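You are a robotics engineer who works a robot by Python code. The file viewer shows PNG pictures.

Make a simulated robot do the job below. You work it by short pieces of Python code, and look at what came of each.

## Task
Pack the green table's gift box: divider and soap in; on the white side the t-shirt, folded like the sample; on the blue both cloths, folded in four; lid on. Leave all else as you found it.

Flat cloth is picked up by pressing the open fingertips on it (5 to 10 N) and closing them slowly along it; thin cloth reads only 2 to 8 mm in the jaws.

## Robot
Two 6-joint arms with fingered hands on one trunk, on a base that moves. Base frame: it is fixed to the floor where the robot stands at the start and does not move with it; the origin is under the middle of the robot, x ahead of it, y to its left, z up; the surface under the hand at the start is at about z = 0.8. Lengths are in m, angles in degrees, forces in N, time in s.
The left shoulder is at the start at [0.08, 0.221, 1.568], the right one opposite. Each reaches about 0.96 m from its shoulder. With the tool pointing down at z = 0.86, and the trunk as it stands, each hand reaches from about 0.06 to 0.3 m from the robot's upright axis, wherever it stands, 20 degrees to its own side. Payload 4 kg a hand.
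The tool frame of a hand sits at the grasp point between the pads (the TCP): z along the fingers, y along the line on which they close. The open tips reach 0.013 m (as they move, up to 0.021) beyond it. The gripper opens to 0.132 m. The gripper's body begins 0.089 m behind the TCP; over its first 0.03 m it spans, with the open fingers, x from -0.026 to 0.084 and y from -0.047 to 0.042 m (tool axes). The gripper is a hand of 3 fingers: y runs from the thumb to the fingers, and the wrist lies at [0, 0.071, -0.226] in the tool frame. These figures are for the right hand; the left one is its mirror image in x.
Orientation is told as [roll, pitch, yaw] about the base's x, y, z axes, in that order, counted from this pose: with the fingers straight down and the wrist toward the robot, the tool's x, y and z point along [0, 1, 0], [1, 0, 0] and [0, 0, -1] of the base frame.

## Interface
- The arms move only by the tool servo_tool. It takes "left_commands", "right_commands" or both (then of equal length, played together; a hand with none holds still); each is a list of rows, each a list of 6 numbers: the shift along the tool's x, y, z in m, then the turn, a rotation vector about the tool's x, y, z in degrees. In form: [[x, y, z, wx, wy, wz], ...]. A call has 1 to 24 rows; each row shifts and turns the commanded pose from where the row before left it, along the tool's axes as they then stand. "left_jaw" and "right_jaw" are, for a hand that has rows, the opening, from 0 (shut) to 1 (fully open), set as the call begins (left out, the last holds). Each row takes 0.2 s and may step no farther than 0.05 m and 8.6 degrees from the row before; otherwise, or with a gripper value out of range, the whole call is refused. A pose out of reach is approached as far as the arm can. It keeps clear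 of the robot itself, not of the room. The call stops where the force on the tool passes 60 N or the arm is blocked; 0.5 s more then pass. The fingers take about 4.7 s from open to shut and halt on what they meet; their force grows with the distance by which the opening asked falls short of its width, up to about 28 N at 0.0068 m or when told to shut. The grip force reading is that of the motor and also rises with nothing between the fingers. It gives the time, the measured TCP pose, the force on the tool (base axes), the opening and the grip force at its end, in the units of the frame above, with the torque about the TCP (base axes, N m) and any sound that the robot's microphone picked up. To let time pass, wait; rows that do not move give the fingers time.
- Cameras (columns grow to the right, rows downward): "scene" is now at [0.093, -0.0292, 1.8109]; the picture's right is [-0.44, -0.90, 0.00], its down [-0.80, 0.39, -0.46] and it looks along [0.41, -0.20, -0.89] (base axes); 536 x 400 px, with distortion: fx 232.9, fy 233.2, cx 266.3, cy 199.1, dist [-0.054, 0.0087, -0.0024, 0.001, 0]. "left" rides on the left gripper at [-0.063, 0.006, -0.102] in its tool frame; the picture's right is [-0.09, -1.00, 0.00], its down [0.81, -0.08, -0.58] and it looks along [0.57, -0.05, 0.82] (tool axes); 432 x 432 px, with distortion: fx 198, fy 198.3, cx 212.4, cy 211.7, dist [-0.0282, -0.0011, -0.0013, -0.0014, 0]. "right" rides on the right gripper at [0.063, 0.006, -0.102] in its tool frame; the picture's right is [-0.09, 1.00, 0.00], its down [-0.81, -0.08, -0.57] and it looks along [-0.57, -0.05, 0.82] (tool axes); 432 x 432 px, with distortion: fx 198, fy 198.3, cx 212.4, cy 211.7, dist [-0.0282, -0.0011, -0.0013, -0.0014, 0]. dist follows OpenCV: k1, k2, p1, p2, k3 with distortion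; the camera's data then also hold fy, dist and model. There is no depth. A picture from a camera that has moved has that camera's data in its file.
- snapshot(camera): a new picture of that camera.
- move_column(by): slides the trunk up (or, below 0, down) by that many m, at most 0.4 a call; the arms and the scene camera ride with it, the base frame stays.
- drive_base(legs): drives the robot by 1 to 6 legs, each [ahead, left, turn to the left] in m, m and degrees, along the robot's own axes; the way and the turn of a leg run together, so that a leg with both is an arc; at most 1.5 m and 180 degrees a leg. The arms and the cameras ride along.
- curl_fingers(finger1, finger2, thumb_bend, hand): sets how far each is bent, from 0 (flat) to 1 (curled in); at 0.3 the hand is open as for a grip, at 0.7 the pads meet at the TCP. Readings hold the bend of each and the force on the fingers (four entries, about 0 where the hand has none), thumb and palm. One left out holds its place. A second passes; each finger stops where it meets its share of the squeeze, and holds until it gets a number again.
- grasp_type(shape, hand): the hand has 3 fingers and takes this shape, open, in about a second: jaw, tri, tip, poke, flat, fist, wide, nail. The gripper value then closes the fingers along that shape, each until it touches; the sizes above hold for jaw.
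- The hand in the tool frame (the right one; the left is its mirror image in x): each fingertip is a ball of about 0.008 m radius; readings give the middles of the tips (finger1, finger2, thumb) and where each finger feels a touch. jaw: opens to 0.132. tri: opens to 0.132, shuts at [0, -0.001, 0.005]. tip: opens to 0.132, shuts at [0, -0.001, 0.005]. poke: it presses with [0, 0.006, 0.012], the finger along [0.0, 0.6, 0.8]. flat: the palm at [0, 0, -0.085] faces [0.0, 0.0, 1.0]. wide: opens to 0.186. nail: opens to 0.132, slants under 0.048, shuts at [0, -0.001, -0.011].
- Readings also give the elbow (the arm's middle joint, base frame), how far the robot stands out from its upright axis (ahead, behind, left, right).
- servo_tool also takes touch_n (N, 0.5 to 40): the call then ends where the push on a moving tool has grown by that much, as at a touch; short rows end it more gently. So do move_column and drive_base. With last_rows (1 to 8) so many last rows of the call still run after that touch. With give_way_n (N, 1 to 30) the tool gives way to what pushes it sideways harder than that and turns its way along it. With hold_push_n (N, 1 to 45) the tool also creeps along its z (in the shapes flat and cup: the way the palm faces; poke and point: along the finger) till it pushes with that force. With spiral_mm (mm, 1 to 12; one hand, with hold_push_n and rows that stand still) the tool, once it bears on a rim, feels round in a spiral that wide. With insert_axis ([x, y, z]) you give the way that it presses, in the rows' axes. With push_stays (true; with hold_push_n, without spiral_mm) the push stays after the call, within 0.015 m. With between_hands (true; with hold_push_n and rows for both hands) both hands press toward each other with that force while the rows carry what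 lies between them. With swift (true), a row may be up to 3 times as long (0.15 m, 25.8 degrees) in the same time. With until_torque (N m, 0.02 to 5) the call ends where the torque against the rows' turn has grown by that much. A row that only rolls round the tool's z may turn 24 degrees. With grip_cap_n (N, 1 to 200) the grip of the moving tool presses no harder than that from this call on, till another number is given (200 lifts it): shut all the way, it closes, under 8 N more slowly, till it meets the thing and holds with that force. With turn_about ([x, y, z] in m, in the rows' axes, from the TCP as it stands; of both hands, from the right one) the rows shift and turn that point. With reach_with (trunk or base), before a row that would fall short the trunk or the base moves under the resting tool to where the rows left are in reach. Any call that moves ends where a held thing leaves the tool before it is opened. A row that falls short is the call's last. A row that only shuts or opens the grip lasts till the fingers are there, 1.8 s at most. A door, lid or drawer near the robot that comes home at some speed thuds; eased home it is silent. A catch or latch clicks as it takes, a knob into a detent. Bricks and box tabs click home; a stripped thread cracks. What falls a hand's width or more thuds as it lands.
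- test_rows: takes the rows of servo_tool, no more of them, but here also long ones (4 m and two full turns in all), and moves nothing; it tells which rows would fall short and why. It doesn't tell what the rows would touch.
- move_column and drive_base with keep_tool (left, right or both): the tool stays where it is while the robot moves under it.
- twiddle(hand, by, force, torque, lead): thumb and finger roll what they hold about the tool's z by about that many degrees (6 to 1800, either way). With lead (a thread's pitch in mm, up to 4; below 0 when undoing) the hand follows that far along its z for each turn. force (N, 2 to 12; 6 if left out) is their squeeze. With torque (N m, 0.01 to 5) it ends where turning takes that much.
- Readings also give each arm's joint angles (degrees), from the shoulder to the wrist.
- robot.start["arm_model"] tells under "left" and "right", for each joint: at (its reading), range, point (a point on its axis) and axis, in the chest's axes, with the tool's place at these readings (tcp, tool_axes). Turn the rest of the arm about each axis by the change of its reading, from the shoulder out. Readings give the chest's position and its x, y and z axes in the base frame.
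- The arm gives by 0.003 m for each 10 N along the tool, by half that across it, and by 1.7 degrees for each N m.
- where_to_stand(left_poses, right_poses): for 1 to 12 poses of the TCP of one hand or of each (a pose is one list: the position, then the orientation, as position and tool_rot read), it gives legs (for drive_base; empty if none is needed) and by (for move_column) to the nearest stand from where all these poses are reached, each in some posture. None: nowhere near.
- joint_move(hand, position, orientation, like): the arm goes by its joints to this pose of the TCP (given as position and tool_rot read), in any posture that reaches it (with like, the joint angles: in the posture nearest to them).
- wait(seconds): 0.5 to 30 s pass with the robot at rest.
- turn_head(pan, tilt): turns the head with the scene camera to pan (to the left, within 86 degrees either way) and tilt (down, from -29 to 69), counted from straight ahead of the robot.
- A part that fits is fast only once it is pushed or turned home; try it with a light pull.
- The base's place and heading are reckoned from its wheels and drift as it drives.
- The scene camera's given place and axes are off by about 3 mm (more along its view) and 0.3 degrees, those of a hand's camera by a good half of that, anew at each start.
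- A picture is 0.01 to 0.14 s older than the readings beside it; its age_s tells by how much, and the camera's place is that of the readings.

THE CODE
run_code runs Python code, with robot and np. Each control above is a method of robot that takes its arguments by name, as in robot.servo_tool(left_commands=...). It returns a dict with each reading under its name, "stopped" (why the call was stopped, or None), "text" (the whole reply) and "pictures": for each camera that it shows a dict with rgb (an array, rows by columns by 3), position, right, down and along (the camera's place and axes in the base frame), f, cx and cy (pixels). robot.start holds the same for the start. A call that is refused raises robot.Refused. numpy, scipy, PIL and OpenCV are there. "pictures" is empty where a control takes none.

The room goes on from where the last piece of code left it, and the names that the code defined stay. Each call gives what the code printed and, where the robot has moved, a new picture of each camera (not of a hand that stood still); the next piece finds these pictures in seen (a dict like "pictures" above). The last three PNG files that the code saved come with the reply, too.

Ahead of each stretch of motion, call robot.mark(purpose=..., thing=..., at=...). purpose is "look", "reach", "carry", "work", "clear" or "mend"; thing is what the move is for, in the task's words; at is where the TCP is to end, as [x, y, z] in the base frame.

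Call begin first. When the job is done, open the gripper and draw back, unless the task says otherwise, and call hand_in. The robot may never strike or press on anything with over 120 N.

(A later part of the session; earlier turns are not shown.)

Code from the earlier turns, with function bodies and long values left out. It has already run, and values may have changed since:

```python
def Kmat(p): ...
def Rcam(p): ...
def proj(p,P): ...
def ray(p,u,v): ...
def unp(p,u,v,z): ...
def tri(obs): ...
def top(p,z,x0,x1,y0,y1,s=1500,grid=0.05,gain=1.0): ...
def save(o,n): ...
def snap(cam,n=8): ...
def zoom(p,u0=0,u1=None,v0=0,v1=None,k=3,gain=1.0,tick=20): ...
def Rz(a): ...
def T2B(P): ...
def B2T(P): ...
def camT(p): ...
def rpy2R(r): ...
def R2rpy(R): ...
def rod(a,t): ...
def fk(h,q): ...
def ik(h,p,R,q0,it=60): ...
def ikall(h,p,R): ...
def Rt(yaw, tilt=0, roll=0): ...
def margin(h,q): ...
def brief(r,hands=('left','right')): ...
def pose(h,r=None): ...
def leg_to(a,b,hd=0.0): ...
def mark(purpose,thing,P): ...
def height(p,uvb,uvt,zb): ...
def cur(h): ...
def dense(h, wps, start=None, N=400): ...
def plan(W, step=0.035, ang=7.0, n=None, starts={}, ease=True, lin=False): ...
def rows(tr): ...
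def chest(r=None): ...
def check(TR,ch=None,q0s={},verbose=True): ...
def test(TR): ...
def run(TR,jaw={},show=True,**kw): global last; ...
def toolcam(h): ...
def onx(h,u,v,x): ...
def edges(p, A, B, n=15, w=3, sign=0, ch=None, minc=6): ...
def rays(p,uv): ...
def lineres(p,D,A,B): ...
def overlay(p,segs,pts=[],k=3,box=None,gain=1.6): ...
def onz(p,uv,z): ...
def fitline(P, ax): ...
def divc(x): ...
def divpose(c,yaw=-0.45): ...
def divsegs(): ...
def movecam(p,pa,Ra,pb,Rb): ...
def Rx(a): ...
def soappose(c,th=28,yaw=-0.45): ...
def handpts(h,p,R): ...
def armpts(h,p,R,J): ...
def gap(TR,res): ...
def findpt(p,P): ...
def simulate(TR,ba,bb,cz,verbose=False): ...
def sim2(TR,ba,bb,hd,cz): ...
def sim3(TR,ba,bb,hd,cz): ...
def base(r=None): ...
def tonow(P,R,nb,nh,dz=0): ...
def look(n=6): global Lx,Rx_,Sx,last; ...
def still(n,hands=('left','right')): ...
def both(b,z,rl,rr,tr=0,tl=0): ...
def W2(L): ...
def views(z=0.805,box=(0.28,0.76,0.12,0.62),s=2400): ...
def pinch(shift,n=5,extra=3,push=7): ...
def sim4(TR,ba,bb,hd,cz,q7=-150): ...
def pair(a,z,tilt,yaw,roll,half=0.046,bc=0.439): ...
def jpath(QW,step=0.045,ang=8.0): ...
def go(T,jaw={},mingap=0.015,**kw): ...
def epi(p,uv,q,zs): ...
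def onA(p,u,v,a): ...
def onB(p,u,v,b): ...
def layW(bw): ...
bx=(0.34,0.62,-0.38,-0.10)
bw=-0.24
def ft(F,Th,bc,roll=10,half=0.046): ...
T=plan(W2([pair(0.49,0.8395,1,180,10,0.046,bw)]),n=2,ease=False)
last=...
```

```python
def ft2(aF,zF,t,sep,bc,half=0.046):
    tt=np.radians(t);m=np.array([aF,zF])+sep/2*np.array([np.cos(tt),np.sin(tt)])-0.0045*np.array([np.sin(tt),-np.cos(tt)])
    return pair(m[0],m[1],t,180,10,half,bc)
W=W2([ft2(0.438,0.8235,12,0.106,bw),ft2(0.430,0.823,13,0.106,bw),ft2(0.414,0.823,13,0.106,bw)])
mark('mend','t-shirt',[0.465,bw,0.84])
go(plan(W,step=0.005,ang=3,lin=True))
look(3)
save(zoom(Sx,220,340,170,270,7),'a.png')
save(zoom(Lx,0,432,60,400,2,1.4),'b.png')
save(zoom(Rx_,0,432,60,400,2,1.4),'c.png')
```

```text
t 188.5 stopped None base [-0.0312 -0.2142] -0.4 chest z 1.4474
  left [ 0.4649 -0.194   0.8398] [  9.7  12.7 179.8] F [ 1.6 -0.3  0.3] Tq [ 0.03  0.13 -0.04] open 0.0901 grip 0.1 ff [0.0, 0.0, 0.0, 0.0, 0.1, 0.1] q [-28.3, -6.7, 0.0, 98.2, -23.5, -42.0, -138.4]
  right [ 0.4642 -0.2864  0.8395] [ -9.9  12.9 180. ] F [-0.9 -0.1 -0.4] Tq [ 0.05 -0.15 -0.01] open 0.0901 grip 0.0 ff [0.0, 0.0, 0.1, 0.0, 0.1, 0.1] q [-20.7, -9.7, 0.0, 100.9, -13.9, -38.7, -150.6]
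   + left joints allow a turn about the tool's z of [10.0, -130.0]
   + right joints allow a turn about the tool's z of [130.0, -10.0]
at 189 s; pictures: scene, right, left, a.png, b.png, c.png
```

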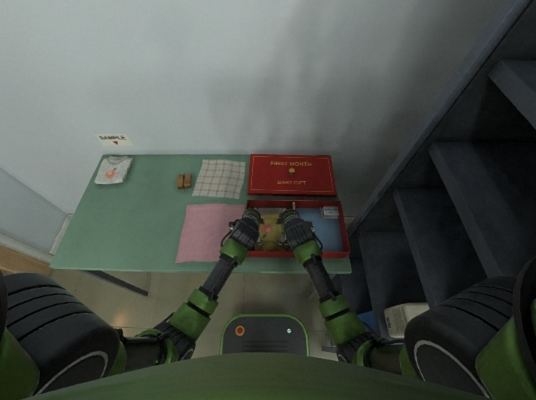

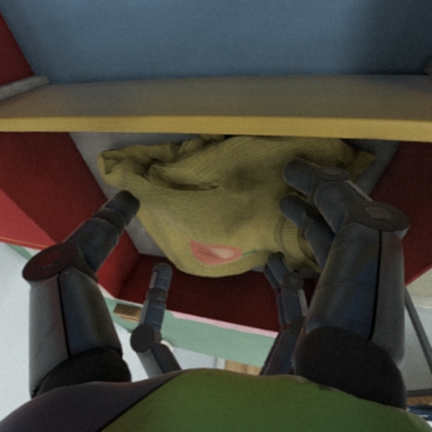

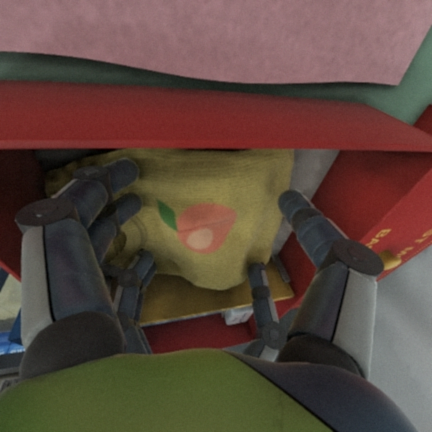

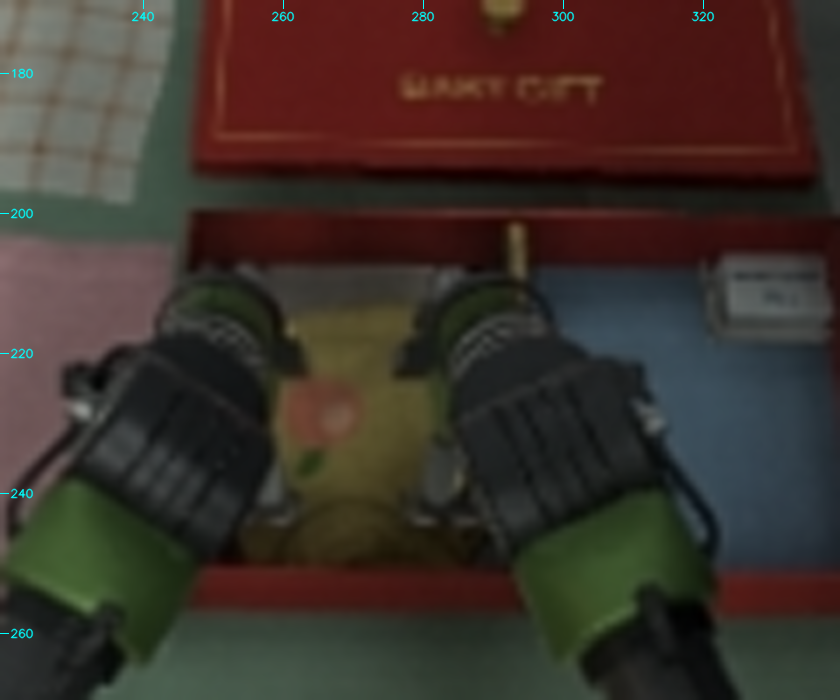

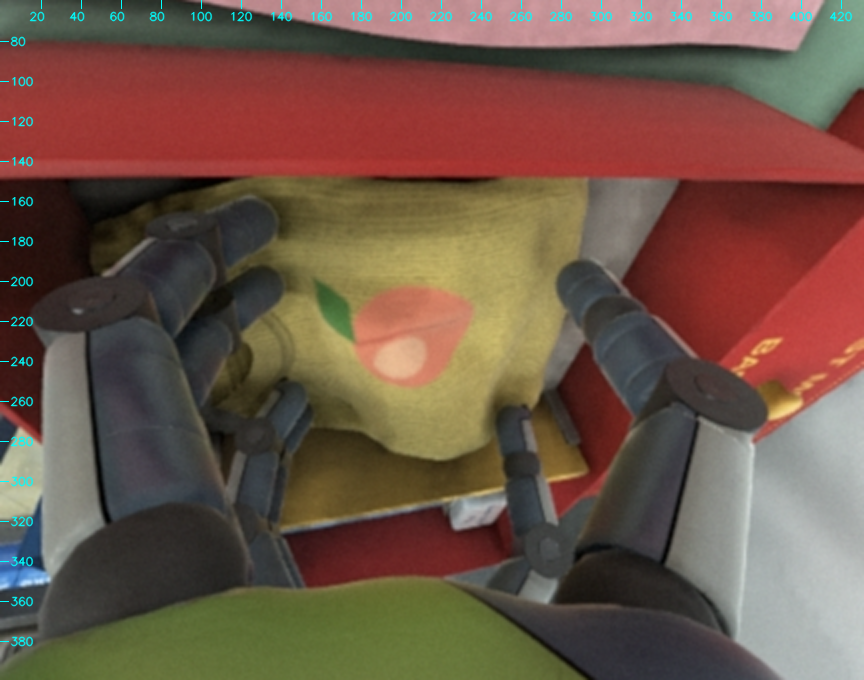

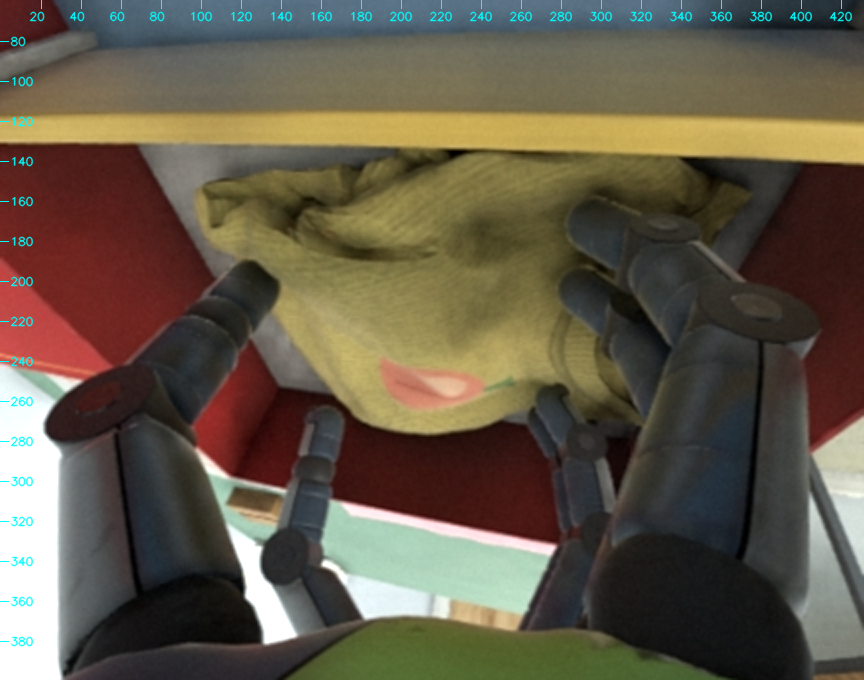

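```python
print('highlight',tri([(Lx,200,237),(Rx_,223,251)]))
print('leaf tip',tri([(Lx,157,199),(Rx_,259,249)]))
for b in (-0.27,-0.28,-0.29,-0.30): print('L sil',b,onB(Lx,215,289,b).round(3),onB(Lx,160,274,b).round(3),' R edge',onB(Rx_,190,189,b).round(3))
for b in (-0.19,-0.21,-0.23): print('R sil',b,onB(Rx_,215,276,b).round(3))
save(top(Sx,0.818,*bx,s=3000,grid=0.02,gain=1.8),'a.png');save(top(Rx_,0.815,*bx,s=3000,grid=0.02,gain=1.5),'b.png');save(top(Lx,0.815,*bx,s=3000,grid=0.02,gain=1.5),'c.png')
```

```text
highlight (array([ 0.46  , -0.2305,  0.8385]), [np.float64(0.0009), np.float64(0.0009)])
leaf tip (array([ 0.4314, -0.2088,  0.8178]), [np.float64(0.0004), np.float64(0.0004)])
L sil -0.27 [ 0.469 -0.27   0.862] [ 0.427 -0.27   0.842]  R edge [ 0.49  -0.27   0.811]
L sil -0.28 [ 0.471 -0.28   0.858] [ 0.426 -0.28   0.837]  R edge [ 0.485 -0.28   0.823]
L sil -0.29 [ 0.473 -0.29   0.854] [ 0.425 -0.29   0.831]  R edge [ 0.479 -0.29   0.835]
L sil -0.3 [ 0.475 -0.3    0.85 ] [ 0.424 -0.3    0.826]  R edge [ 0.474 -0.3    0.847]
R sil -0.19 [ 0.47  -0.19   0.842]
R sil -0.21 [ 0.467 -0.21   0.851]
R sil -0.23 [ 0.463 -0.23   0.861]
at 189 s; pictures: a.png, b.png, c.png
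```

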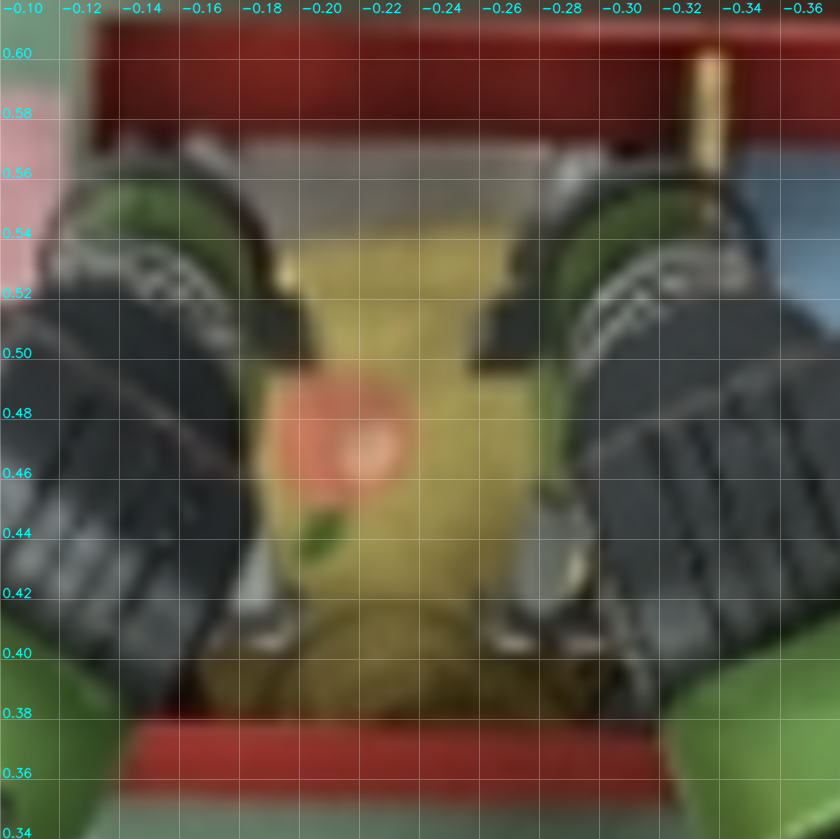

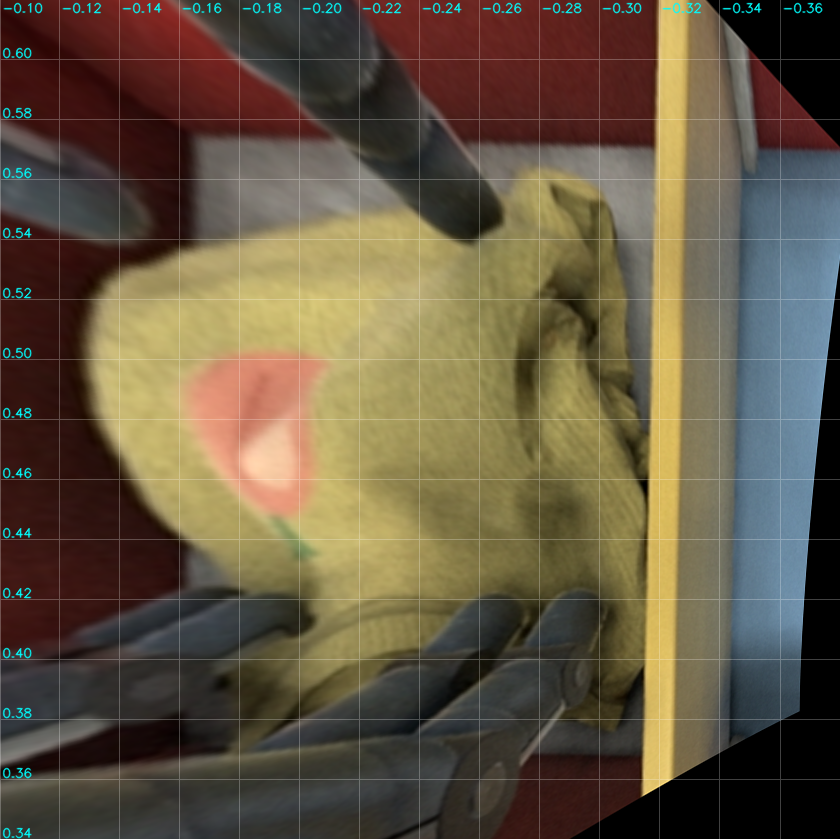

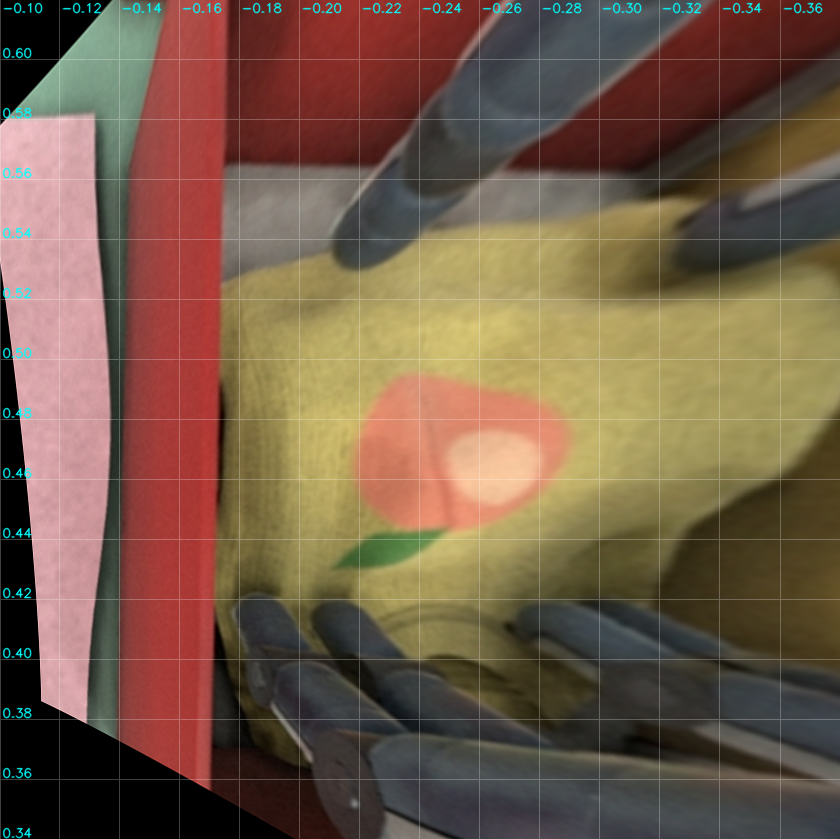

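```python
def th2(aL,aR,zT,t,sep,bc,half=0.046):
    tt=np.radians(t);out=[]
    for aT,i in ((aL,0),(aR,1)):
        m=np.array([aT,zT])-sep/2*np.array([np.cos(tt),np.sin(tt)])-0.0045*np.array([np.sin(tt),-np.cos(tt)])
        out.append(pair(m[0],m[1],t,180,10,half,bc)[i])
    return tuple(out)
W=W2([th2(0.513,0.522,0.840,0,0.106,bw),th2(0.511,0.526,0.824,-9,0.106,bw),th2(0.519,0.532,0.8215,-10,0.106,bw),th2(0.538,0.545,0.8215,-10,0.106,bw)])
mark('mend','t-shirt',[0.487,bw,0.835])
go(plan(W,step=0.005,ang=4,lin=True))
look(3)
save(zoom(Sx,220,340,170,270,7),'a.png')
save(zoom(Lx,0,432,60,400,2,1.4),'b.png')
save(zoom(Rx_,0,432,60,400,2,1.4),'c.png')
```

```text
t 192.0 stopped None base [-0.0312 -0.2142] -0.4 chest z 1.4474
  left [ 0.4866 -0.1943  0.8351] [ 10.2  -9.7 179.9] F [0.2 0.8 0.4] Tq [-0.12  0.05 -0.02] open 0.0897 grip 0.1 ff [0.0, 0.0, 0.0, 0.0, 0.0, 0.0] q [-21.4, 7.9, 0.0, 86.1, -4.1, -62.5, -152.9]
  right [ 0.4934 -0.2855  0.8351] [-10.2  -9.6 179.9] F [-1.4 -0.4  0.7] Tq [ 0.06 -0.18 -0.04] open 0.0893 grip 0.0 ff [0.0, 0.0, 0.0, 0.1, 0.1, 0.0] q [-15.4, 6.9, 0.0, 87.3, 0.0, -62.4, -160.6]
   + left joints allow a turn about the tool's z of [10.0, -100.0]
   + right joints allow a turn about the tool's z of [110.0, 0.0]
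at 192 s; pictures: scene, right, left, a.png, b.png, c.png
```

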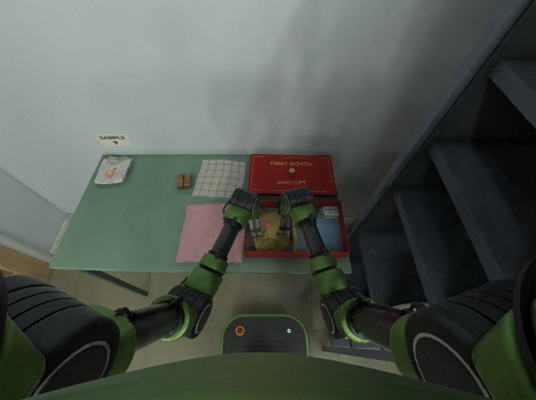

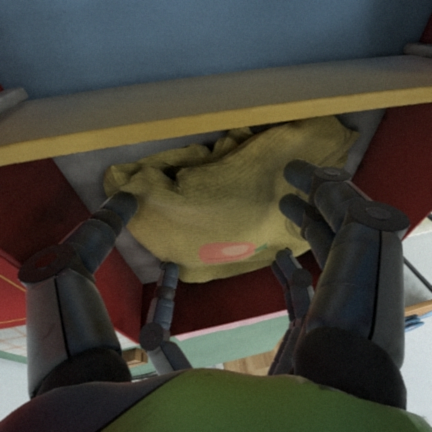

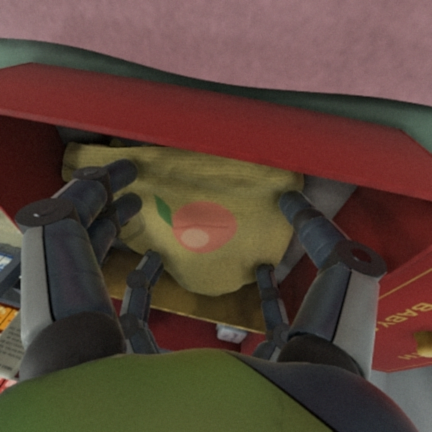

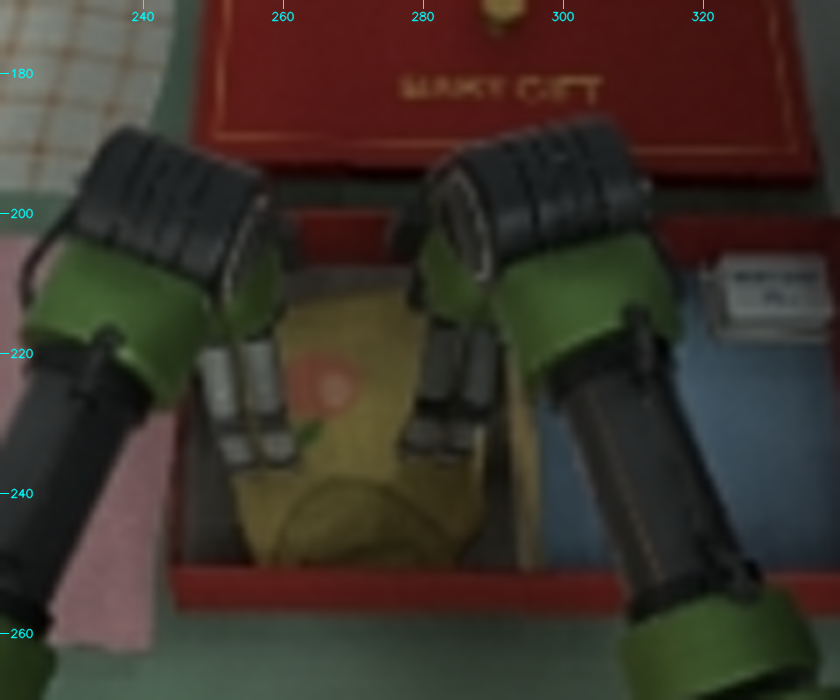

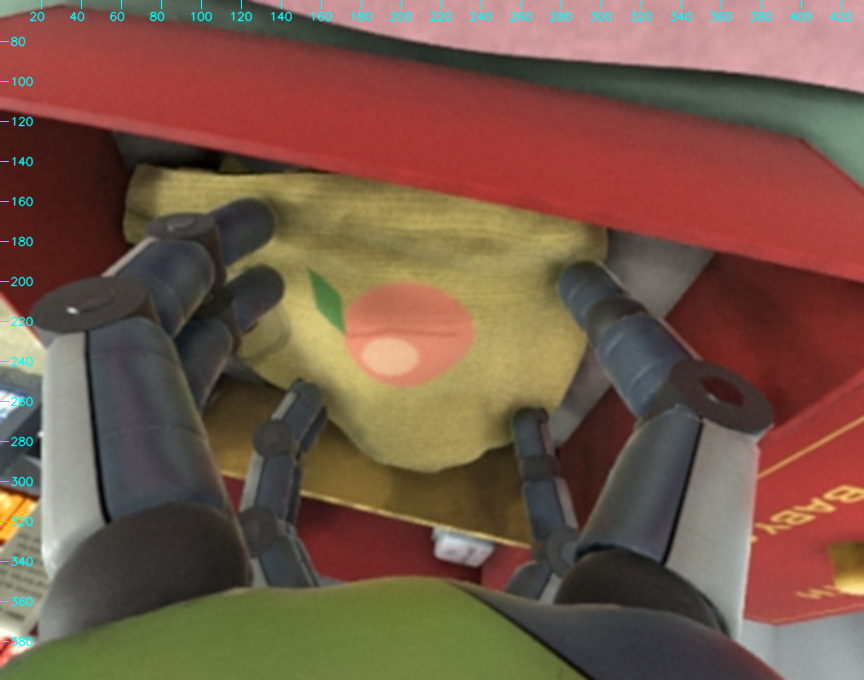

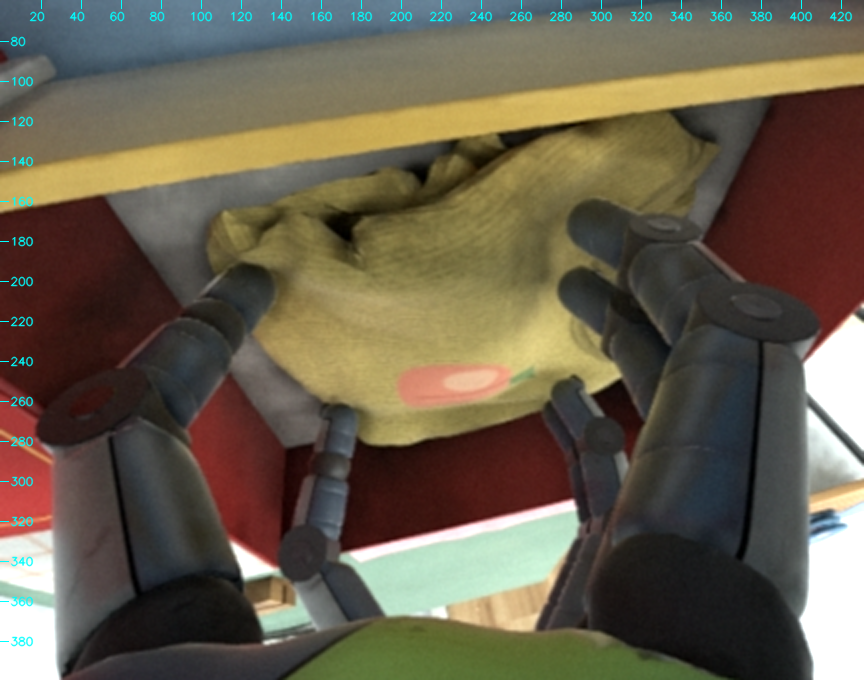

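```python
print('highlight',tri([(Lx,195,237),(Rx_,234,249)]))
print('leaf tip',tri([(Lx,154,194),(Rx_,268,243)]))
print('print far',tri([(Lx,236,226),(Rx_,198,253)]))
for b in (-0.28,-0.29,-0.30,-0.31): print('L sil',b,onB(Lx,212,295,b).round(3),' R edge',onB(Rx_,205,165,b).round(3),onB(Rx_,177,175,b).round(3))
for b in (-0.17,-0.19,-0.21): print('R sil',b,onB(Rx_,195,282,b).round(3))
save(top(Sx,0.82,*bx,s=3000,grid=0.02,gain=1.8),'a.png');save(top(Rx_,0.82,*bx,s=3000,grid=0.02,gain=1.5),'b.png');save(zoom(Rx_,90,370,100,290,4,1.6),'c.png')
```

```text
highlight (array([ 0.4793, -0.2301,  0.8372]), [np.float64(0.0019), np.float64(0.0019)])
leaf tip (array([ 0.4443, -0.2081,  0.8243]), [np.float64(0.0007), np.float64(0.0007)])
print far (array([ 0.5079, -0.2214,  0.8273]), [np.float64(0.0028), np.float64(0.0028)])
L sil -0.28 [ 0.498 -0.28   0.856]  R edge [ 0.491 -0.28   0.787] [ 0.514 -0.28   0.794]
L sil -0.29 [ 0.498 -0.29   0.852]  R edge [ 0.492 -0.29   0.803] [ 0.513 -0.29   0.809]
L sil -0.3 [ 0.498 -0.3    0.848]  R edge [ 0.494 -0.3    0.819] [ 0.511 -0.3    0.824]
L sil -0.31 [ 0.499 -0.31   0.843]  R edge [ 0.495 -0.31   0.835] [ 0.51 -0.31  0.84]
R sil -0.17 [ 0.521 -0.17   0.827]
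R sil -0.19 [ 0.519 -0.19   0.837]
R sil -0.21 [ 0.518 -0.21   0.847]
at 192 s; pictures: a.png, b.png, c.png
```

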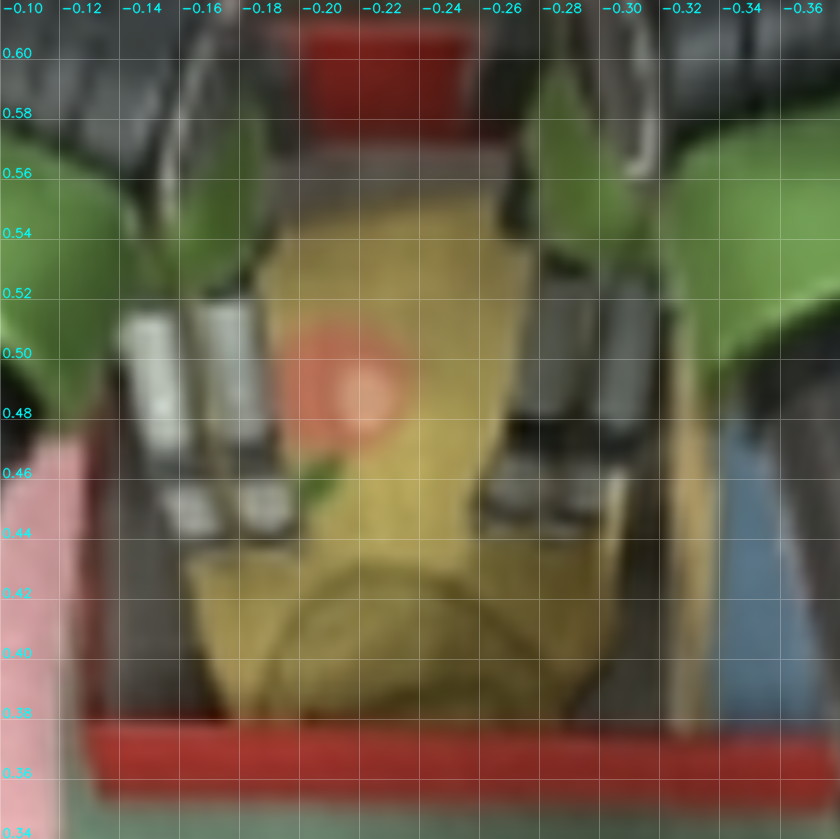

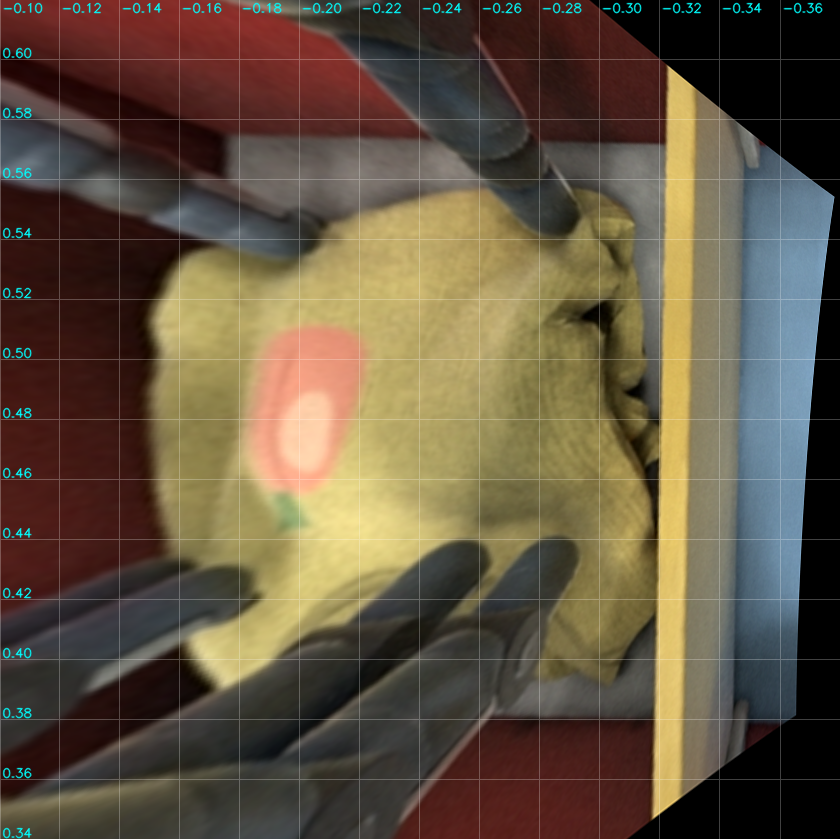

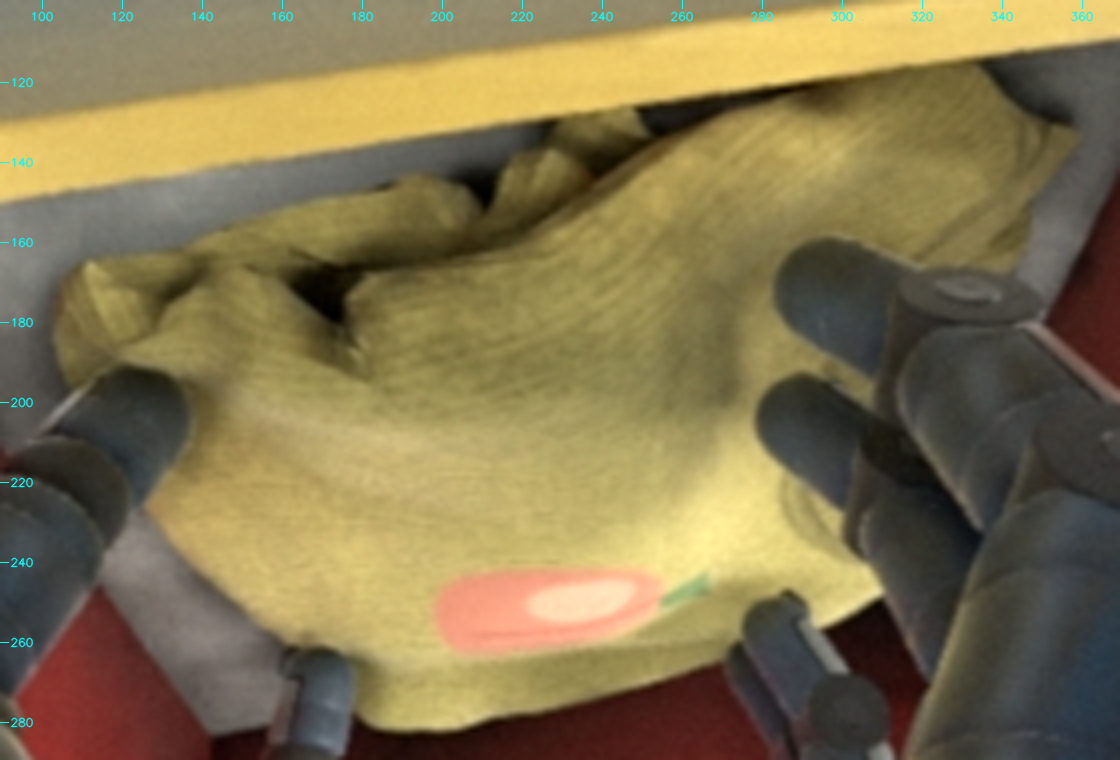

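```python
pL,RL=cur('left')
Lold=movecam(Lx,pL,RL,np.array([0.485,-0.1941,0.8366]),Rt(-180,23.9,-9.8))
for b in (-0.165,-0.175,-0.185): print(b,onB(Lold,320,160,b).round(3))
for b in (-0.30,-0.31,-0.32): print(b,onB(Lold,270,274,b).round(3),onB(Lold,200,277,b).round(3))
for b in (-0.22,-0.23): print('highlight',onB(Lold,227,231,b).round(3))
for b in (-0.205,-0.21): print('leaf',onB(Lold,192,201,b).round(3))
save(zoom(Lx,50,320,120,310,4,1.6),'a.png')
```

```text
-0.165 [ 0.54  -0.165  0.852]
-0.175 [ 0.56  -0.175  0.84 ]
-0.185 [ 0.579 -0.185  0.827]
-0.3 [ 0.554 -0.3    0.855] [ 0.484 -0.3    0.832]
-0.31 [ 0.56  -0.31   0.851] [ 0.486 -0.31   0.827]
-0.32 [ 0.566 -0.32   0.848] [ 0.489 -0.32   0.823]
highlight [ 0.496 -0.22   0.843]
highlight [ 0.501 -0.23   0.836]
leaf [ 0.477 -0.205  0.822]
leaf [ 0.479 -0.21   0.817]
at 192 s; pictures: a.png
```

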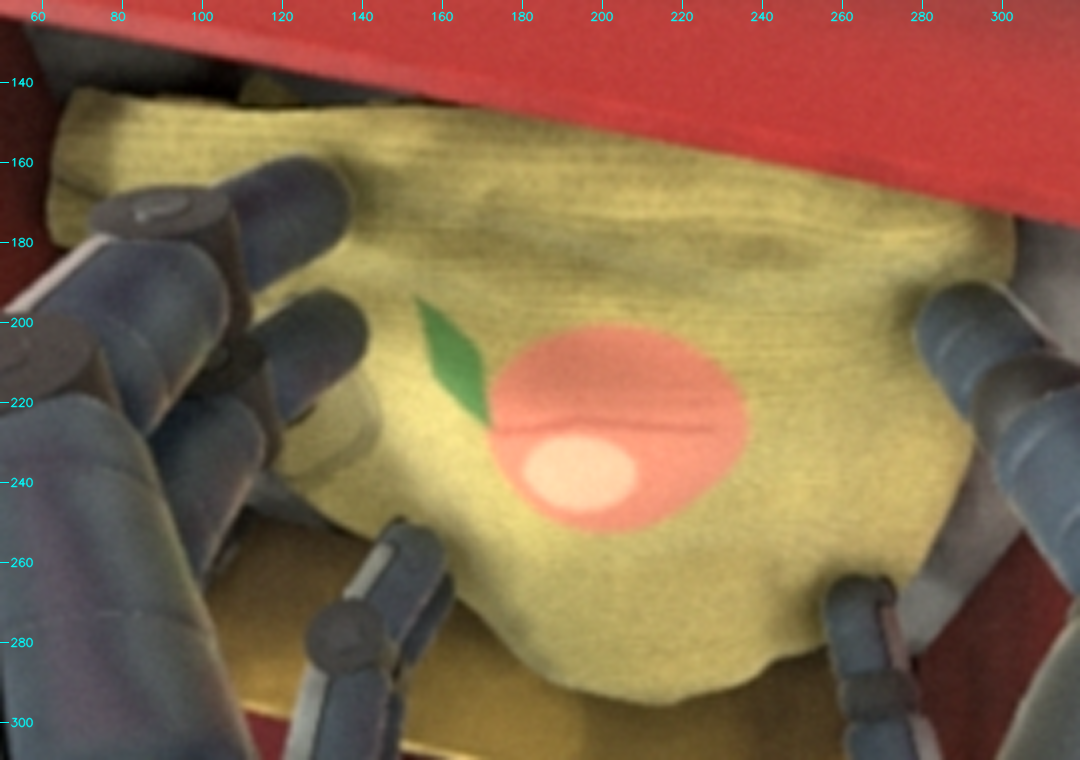

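```python
pl,pr=cur('left'),cur('right')
T=plan({'left':[(pl[0]+[0,0,0.018],Rt(-180,-4,-10))],'right':[(pr[0]+[0,0,0.018],Rt(180,-4,10))]},n=2,ease=False)
mark('work','t-shirt',[0.515,bw,0.84])
go(T,show=False)
W=W2([ft2(0.47,0.866,10,0.08,bw),ft2(0.492,0.858,20,0.063,bw),ft2(0.495,0.825,22,0.063,bw)])
go(plan(W,step=0.009,ang=4),jaw={'left':0.34,'right':0.34})
look(2)
save(zoom(Rx_,0,432,60,400,2,1.4),'a.png')
mark('clear','t-shirt',[0.47,bw,0.93])
go(plan(W2([ft2(0.49,0.865,20,0.063,bw),pair(0.47,0.93,10,180,10,0.046,bw)]),step=0.022))
look(3)
save(zoom(Lx,0,432,30,330,2,1.4),'b.png')
save(zoom(Rx_,0,432,30,330,2,1.4),'c.png')
```

```text
t 196.0 stopped None base [-0.0312 -0.2142] -0.4 chest z 1.4474
  left [ 0.5221 -0.1945  0.8419] [ 10.   22.2 180. ] F [ 0.8 -0.3  0.2] Tq [ 0.02  0.08 -0.02] open 0.0445 grip 0.0 ff [0.1, 0.0, 0.0, 0.0, 0.0, 0.1] q [-26.3, -2.9, 0.0, 91.0, -33.3, -30.5, -131.6]
  right [ 0.5219 -0.2856  0.8423] [ -9.8  22.1 180. ] F [-0.7  0.2  1.1] Tq [-0.06 -0.03 -0.04] open 0.0437 grip 0.1 ff [0.0, 0.0, 0.0, 0.1, 0.0, 0.0] q [-19.4, -5.4, 0.0, 93.7, -20.5, -27.3, -146.7]
   + left joints allow a turn about the tool's z of [10.0, -330.0]
   + right joints allow a turn about the tool's z of [340.0, 0.0]
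t 198.2 stopped None base [-0.0312 -0.2142] -0.4 chest z 1.4474
  left [ 0.4708 -0.193   0.9299] [  10.    10.1 -179.8] F [ 0.8 -0.2 -0.4] Tq [ 0.04  0.08 -0.05] open 0.0449 grip 0.1 ff [0.1, 0.0, 0.1, 0.0, 0.0, 0.0] q [-26.9, -4.0, 0.0, 111.5, -16.1, -58.8, -147.4]
  right [ 0.4702 -0.2862  0.9287] [ -10.    10.2 -179.7] F [-0.5  0.2 -0.4] Tq [-0.02 -0.08 -0.03] open 0.0445 grip 0.0 ff [0.0, 0.0, 0.0, 0.1, 0.0, 0.1] q [-19.7, -6.7, 0.0, 113.9, -8.4, -56.7, -157.0]
   + left joints allow a turn about the tool's z of [10.0, -90.0]
   + right joints allow a turn about the tool's z of [90.0, -10.0]
at 198 s; pictures: scene, right, left, a.png, b.png, c.png
```

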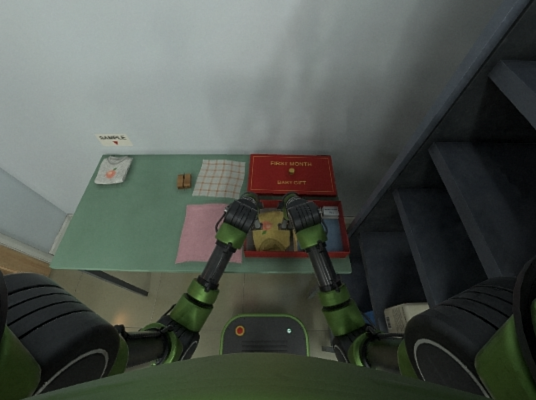

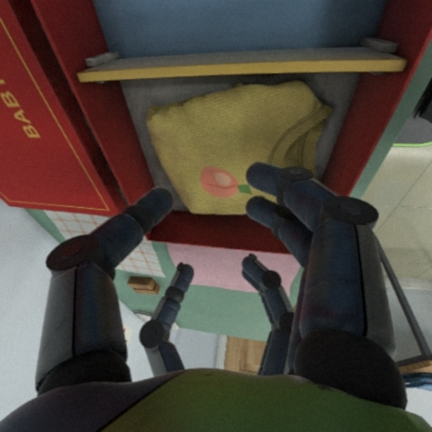

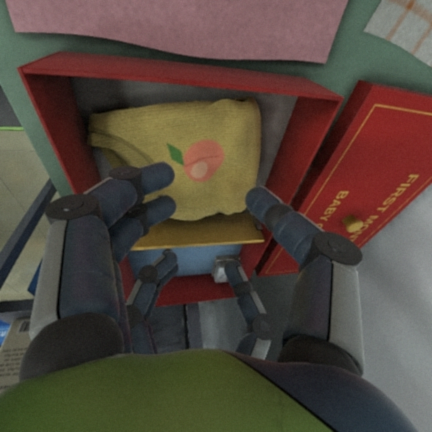

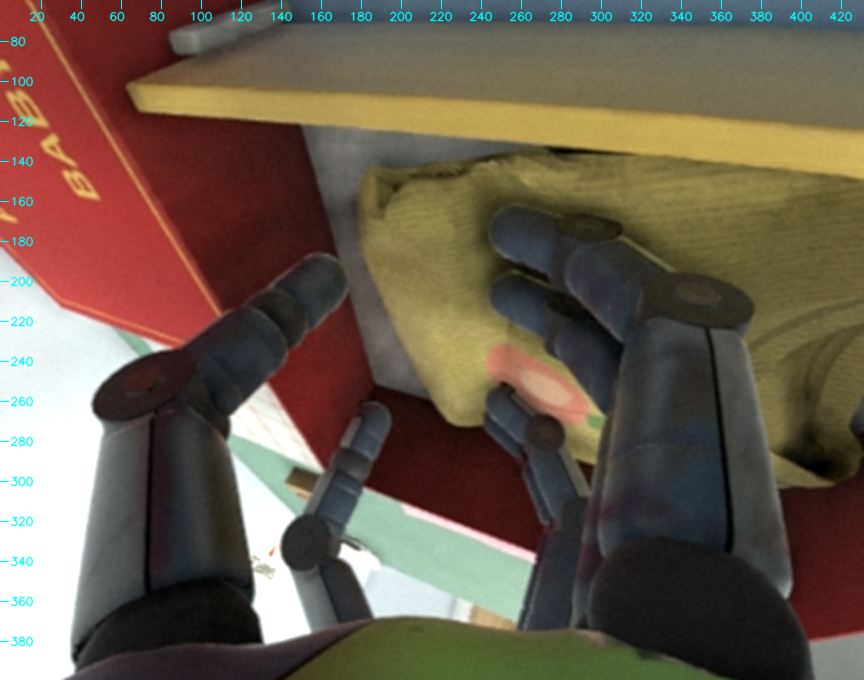

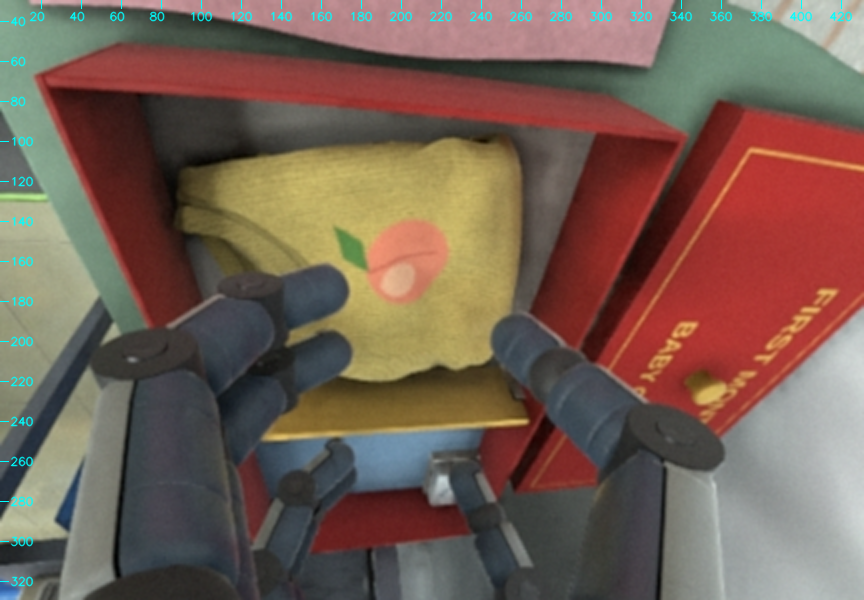

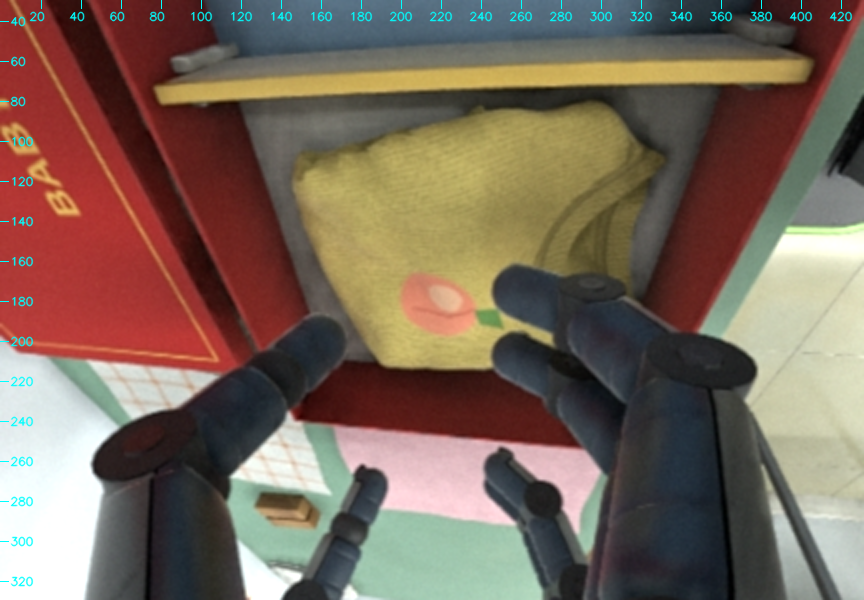

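```python
print('highlight',tri([(Lx,198.5,168.5),(Rx_,222,178)]))
print('leaf tip',tri([(Lx,167,143),(Rx_,251,194)]))
save(top(Lx,0.825,*bx,s=3000,grid=0.02,gain=1.5),'a.png');save(top(Rx_,0.825,*bx,s=3000,grid=0.02,gain=1.5),'b.png')
save(top(Sx,0.801,0.28,0.94,-0.22,0.26,s=1500,grid=0.02,gain=1.6),'c.png')
```

```text
highlight (array([ 0.477 , -0.2333,  0.8336]), [np.float64(0.0022), np.float64(0.0022)])
leaf tip (array([ 0.4443, -0.2067,  0.8285]), [np.float64(0.0013), np.float64(0.0013)])
at 198 s; pictures: a.png, b.png, c.png
```

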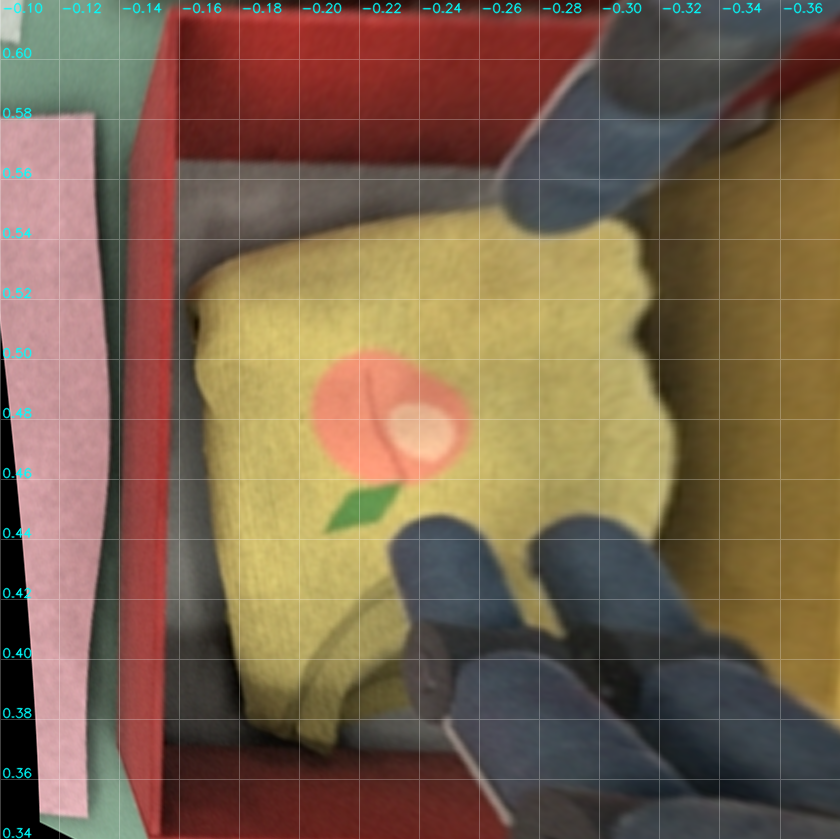

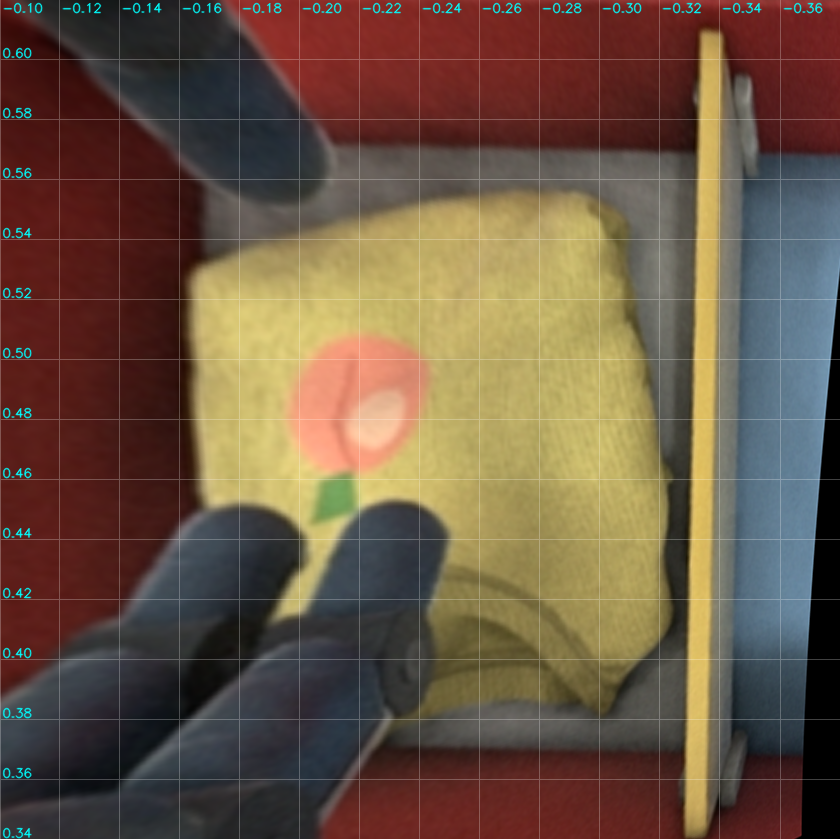

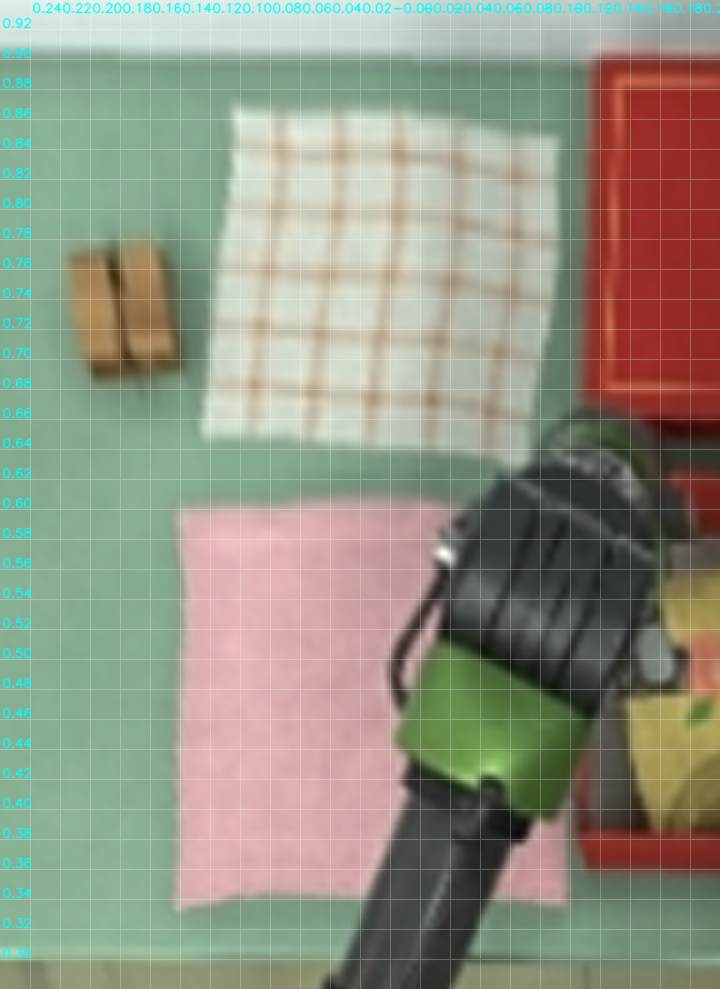

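```python
Wp=W2([pair(0.47,0.87,0,180,0,0.085,0.0),pair(0.47,0.816,0,180,0,0.085,0.0),pair(0.52,0.90,0,180,0,0.085,0.03),pair(0.57,0.95,5,180,0,0.085,0.03),pair(0.50,0.87,20,180,0,0.085,0.03),pair(0.44,0.825,30,180,0,0.085,0.03)])
for ba,bb in ((0.0,0.012),(0.03,0.012)): sim4(Wp,ba,bb,0,1.4474)
print(robot.start['arm_model']['right'] if False else [ (j['range']) for j in robot.start['arm_model']['right']['joints']] if 'joints' in robot.start['arm_model']['right'] else robot.start['arm_model']['right'])
```

```text
0.0 0.012 0 1.4474
[[ -25   -4  104  -17  -64 -153    0  -21   -5  106  -15  -63 -157    0]
 [ -25   -4   95  -19  -56 -150    0  -21   -5   97  -16  -54 -154    0]
 [ -18    2  103  -12  -67 -161    0  -22    4  101  -15  -67 -157    0]
 [ -16    8  103  -12  -68 -163    0  -21    9  101  -16  -68 -159    0]
 [ -23  -12  105  -31  -40 -143    0  -29  -10  103  -37  -44 -136    0]
 [ -32  -22  101  -69  -32 -102    0  -39  -19   99  -70  -39  -99    0]]
[0.05 0.05 0.05 0.05 0.05 0.05]
0.03 0.012 0 1.4474
[[ -27   -8  108  -19  -65 -151    0  -23  -10  110  -16  -64 -155    0]
 [ -27   -8   99  -20  -56 -147    0  -23  -10  101  -18  -55 -152    0]
 [ -19   -2  107  -13  -67 -160    0  -24    0  105  -16  -69 -155    0]
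 [ -18    3  108  -13  -69 -162    0  -22    5  106  -17  -70 -158    0]
 [ -25  -16  109  -34  -41 -139    0  -31  -13  107  -40  -45 -133    0]
 [ -37  -26  104  -72  -36  -97    0  -44  -22  101  -72  -43  -96    0]]
[0.05 0.05 0.05 0.05 0.05 0.05]
{'at': [25.68, 29.06, 0.0, 50.36, -17.89, -115.24, -28.1], 'range': [[-107.0, 107.0], [-66.0, 124.0], [0.0, 0.0], [2.0, 147.0], [-164.0, 164.0], [-115.0, 115.0], [-172.0, 172.0]], 'point': [[0.0745, -0.2198, 0.1041], [0.0748, -0.2198, 0.0005], [0.1244, -0.2436, -0.0976], [0.2699, -0.3133, -0.3081], [0.3608, -0.357, -0.3652], [0.5669, -0.4561, -0.4071], [0.5223, -0.4561, -0.461]], 'axis': [[0.0033, -0.0006, -1.0], [-0.4333, -0.9012, -0.0009], [0.0, 0.0, 0.0], [-0.4333, -0.9012, -0.0009], [0.8865, -0.4261, -0.1804], [-0.3625, -0.8819, 0.3014], [-0.6381, -0.0008, -0.77]], 'slides': [False, False, False, False, False, False, False], 'tcp': [0.4976, -0.4563, -0.6332], 'tool_axes': [[-0.0001, 1.0, -0.001], [1.0, 0.0001, 0.0061], [0.0061, -0.001, -1.0]]}
at 198 s; pictures: none, as the robot has not moved
```

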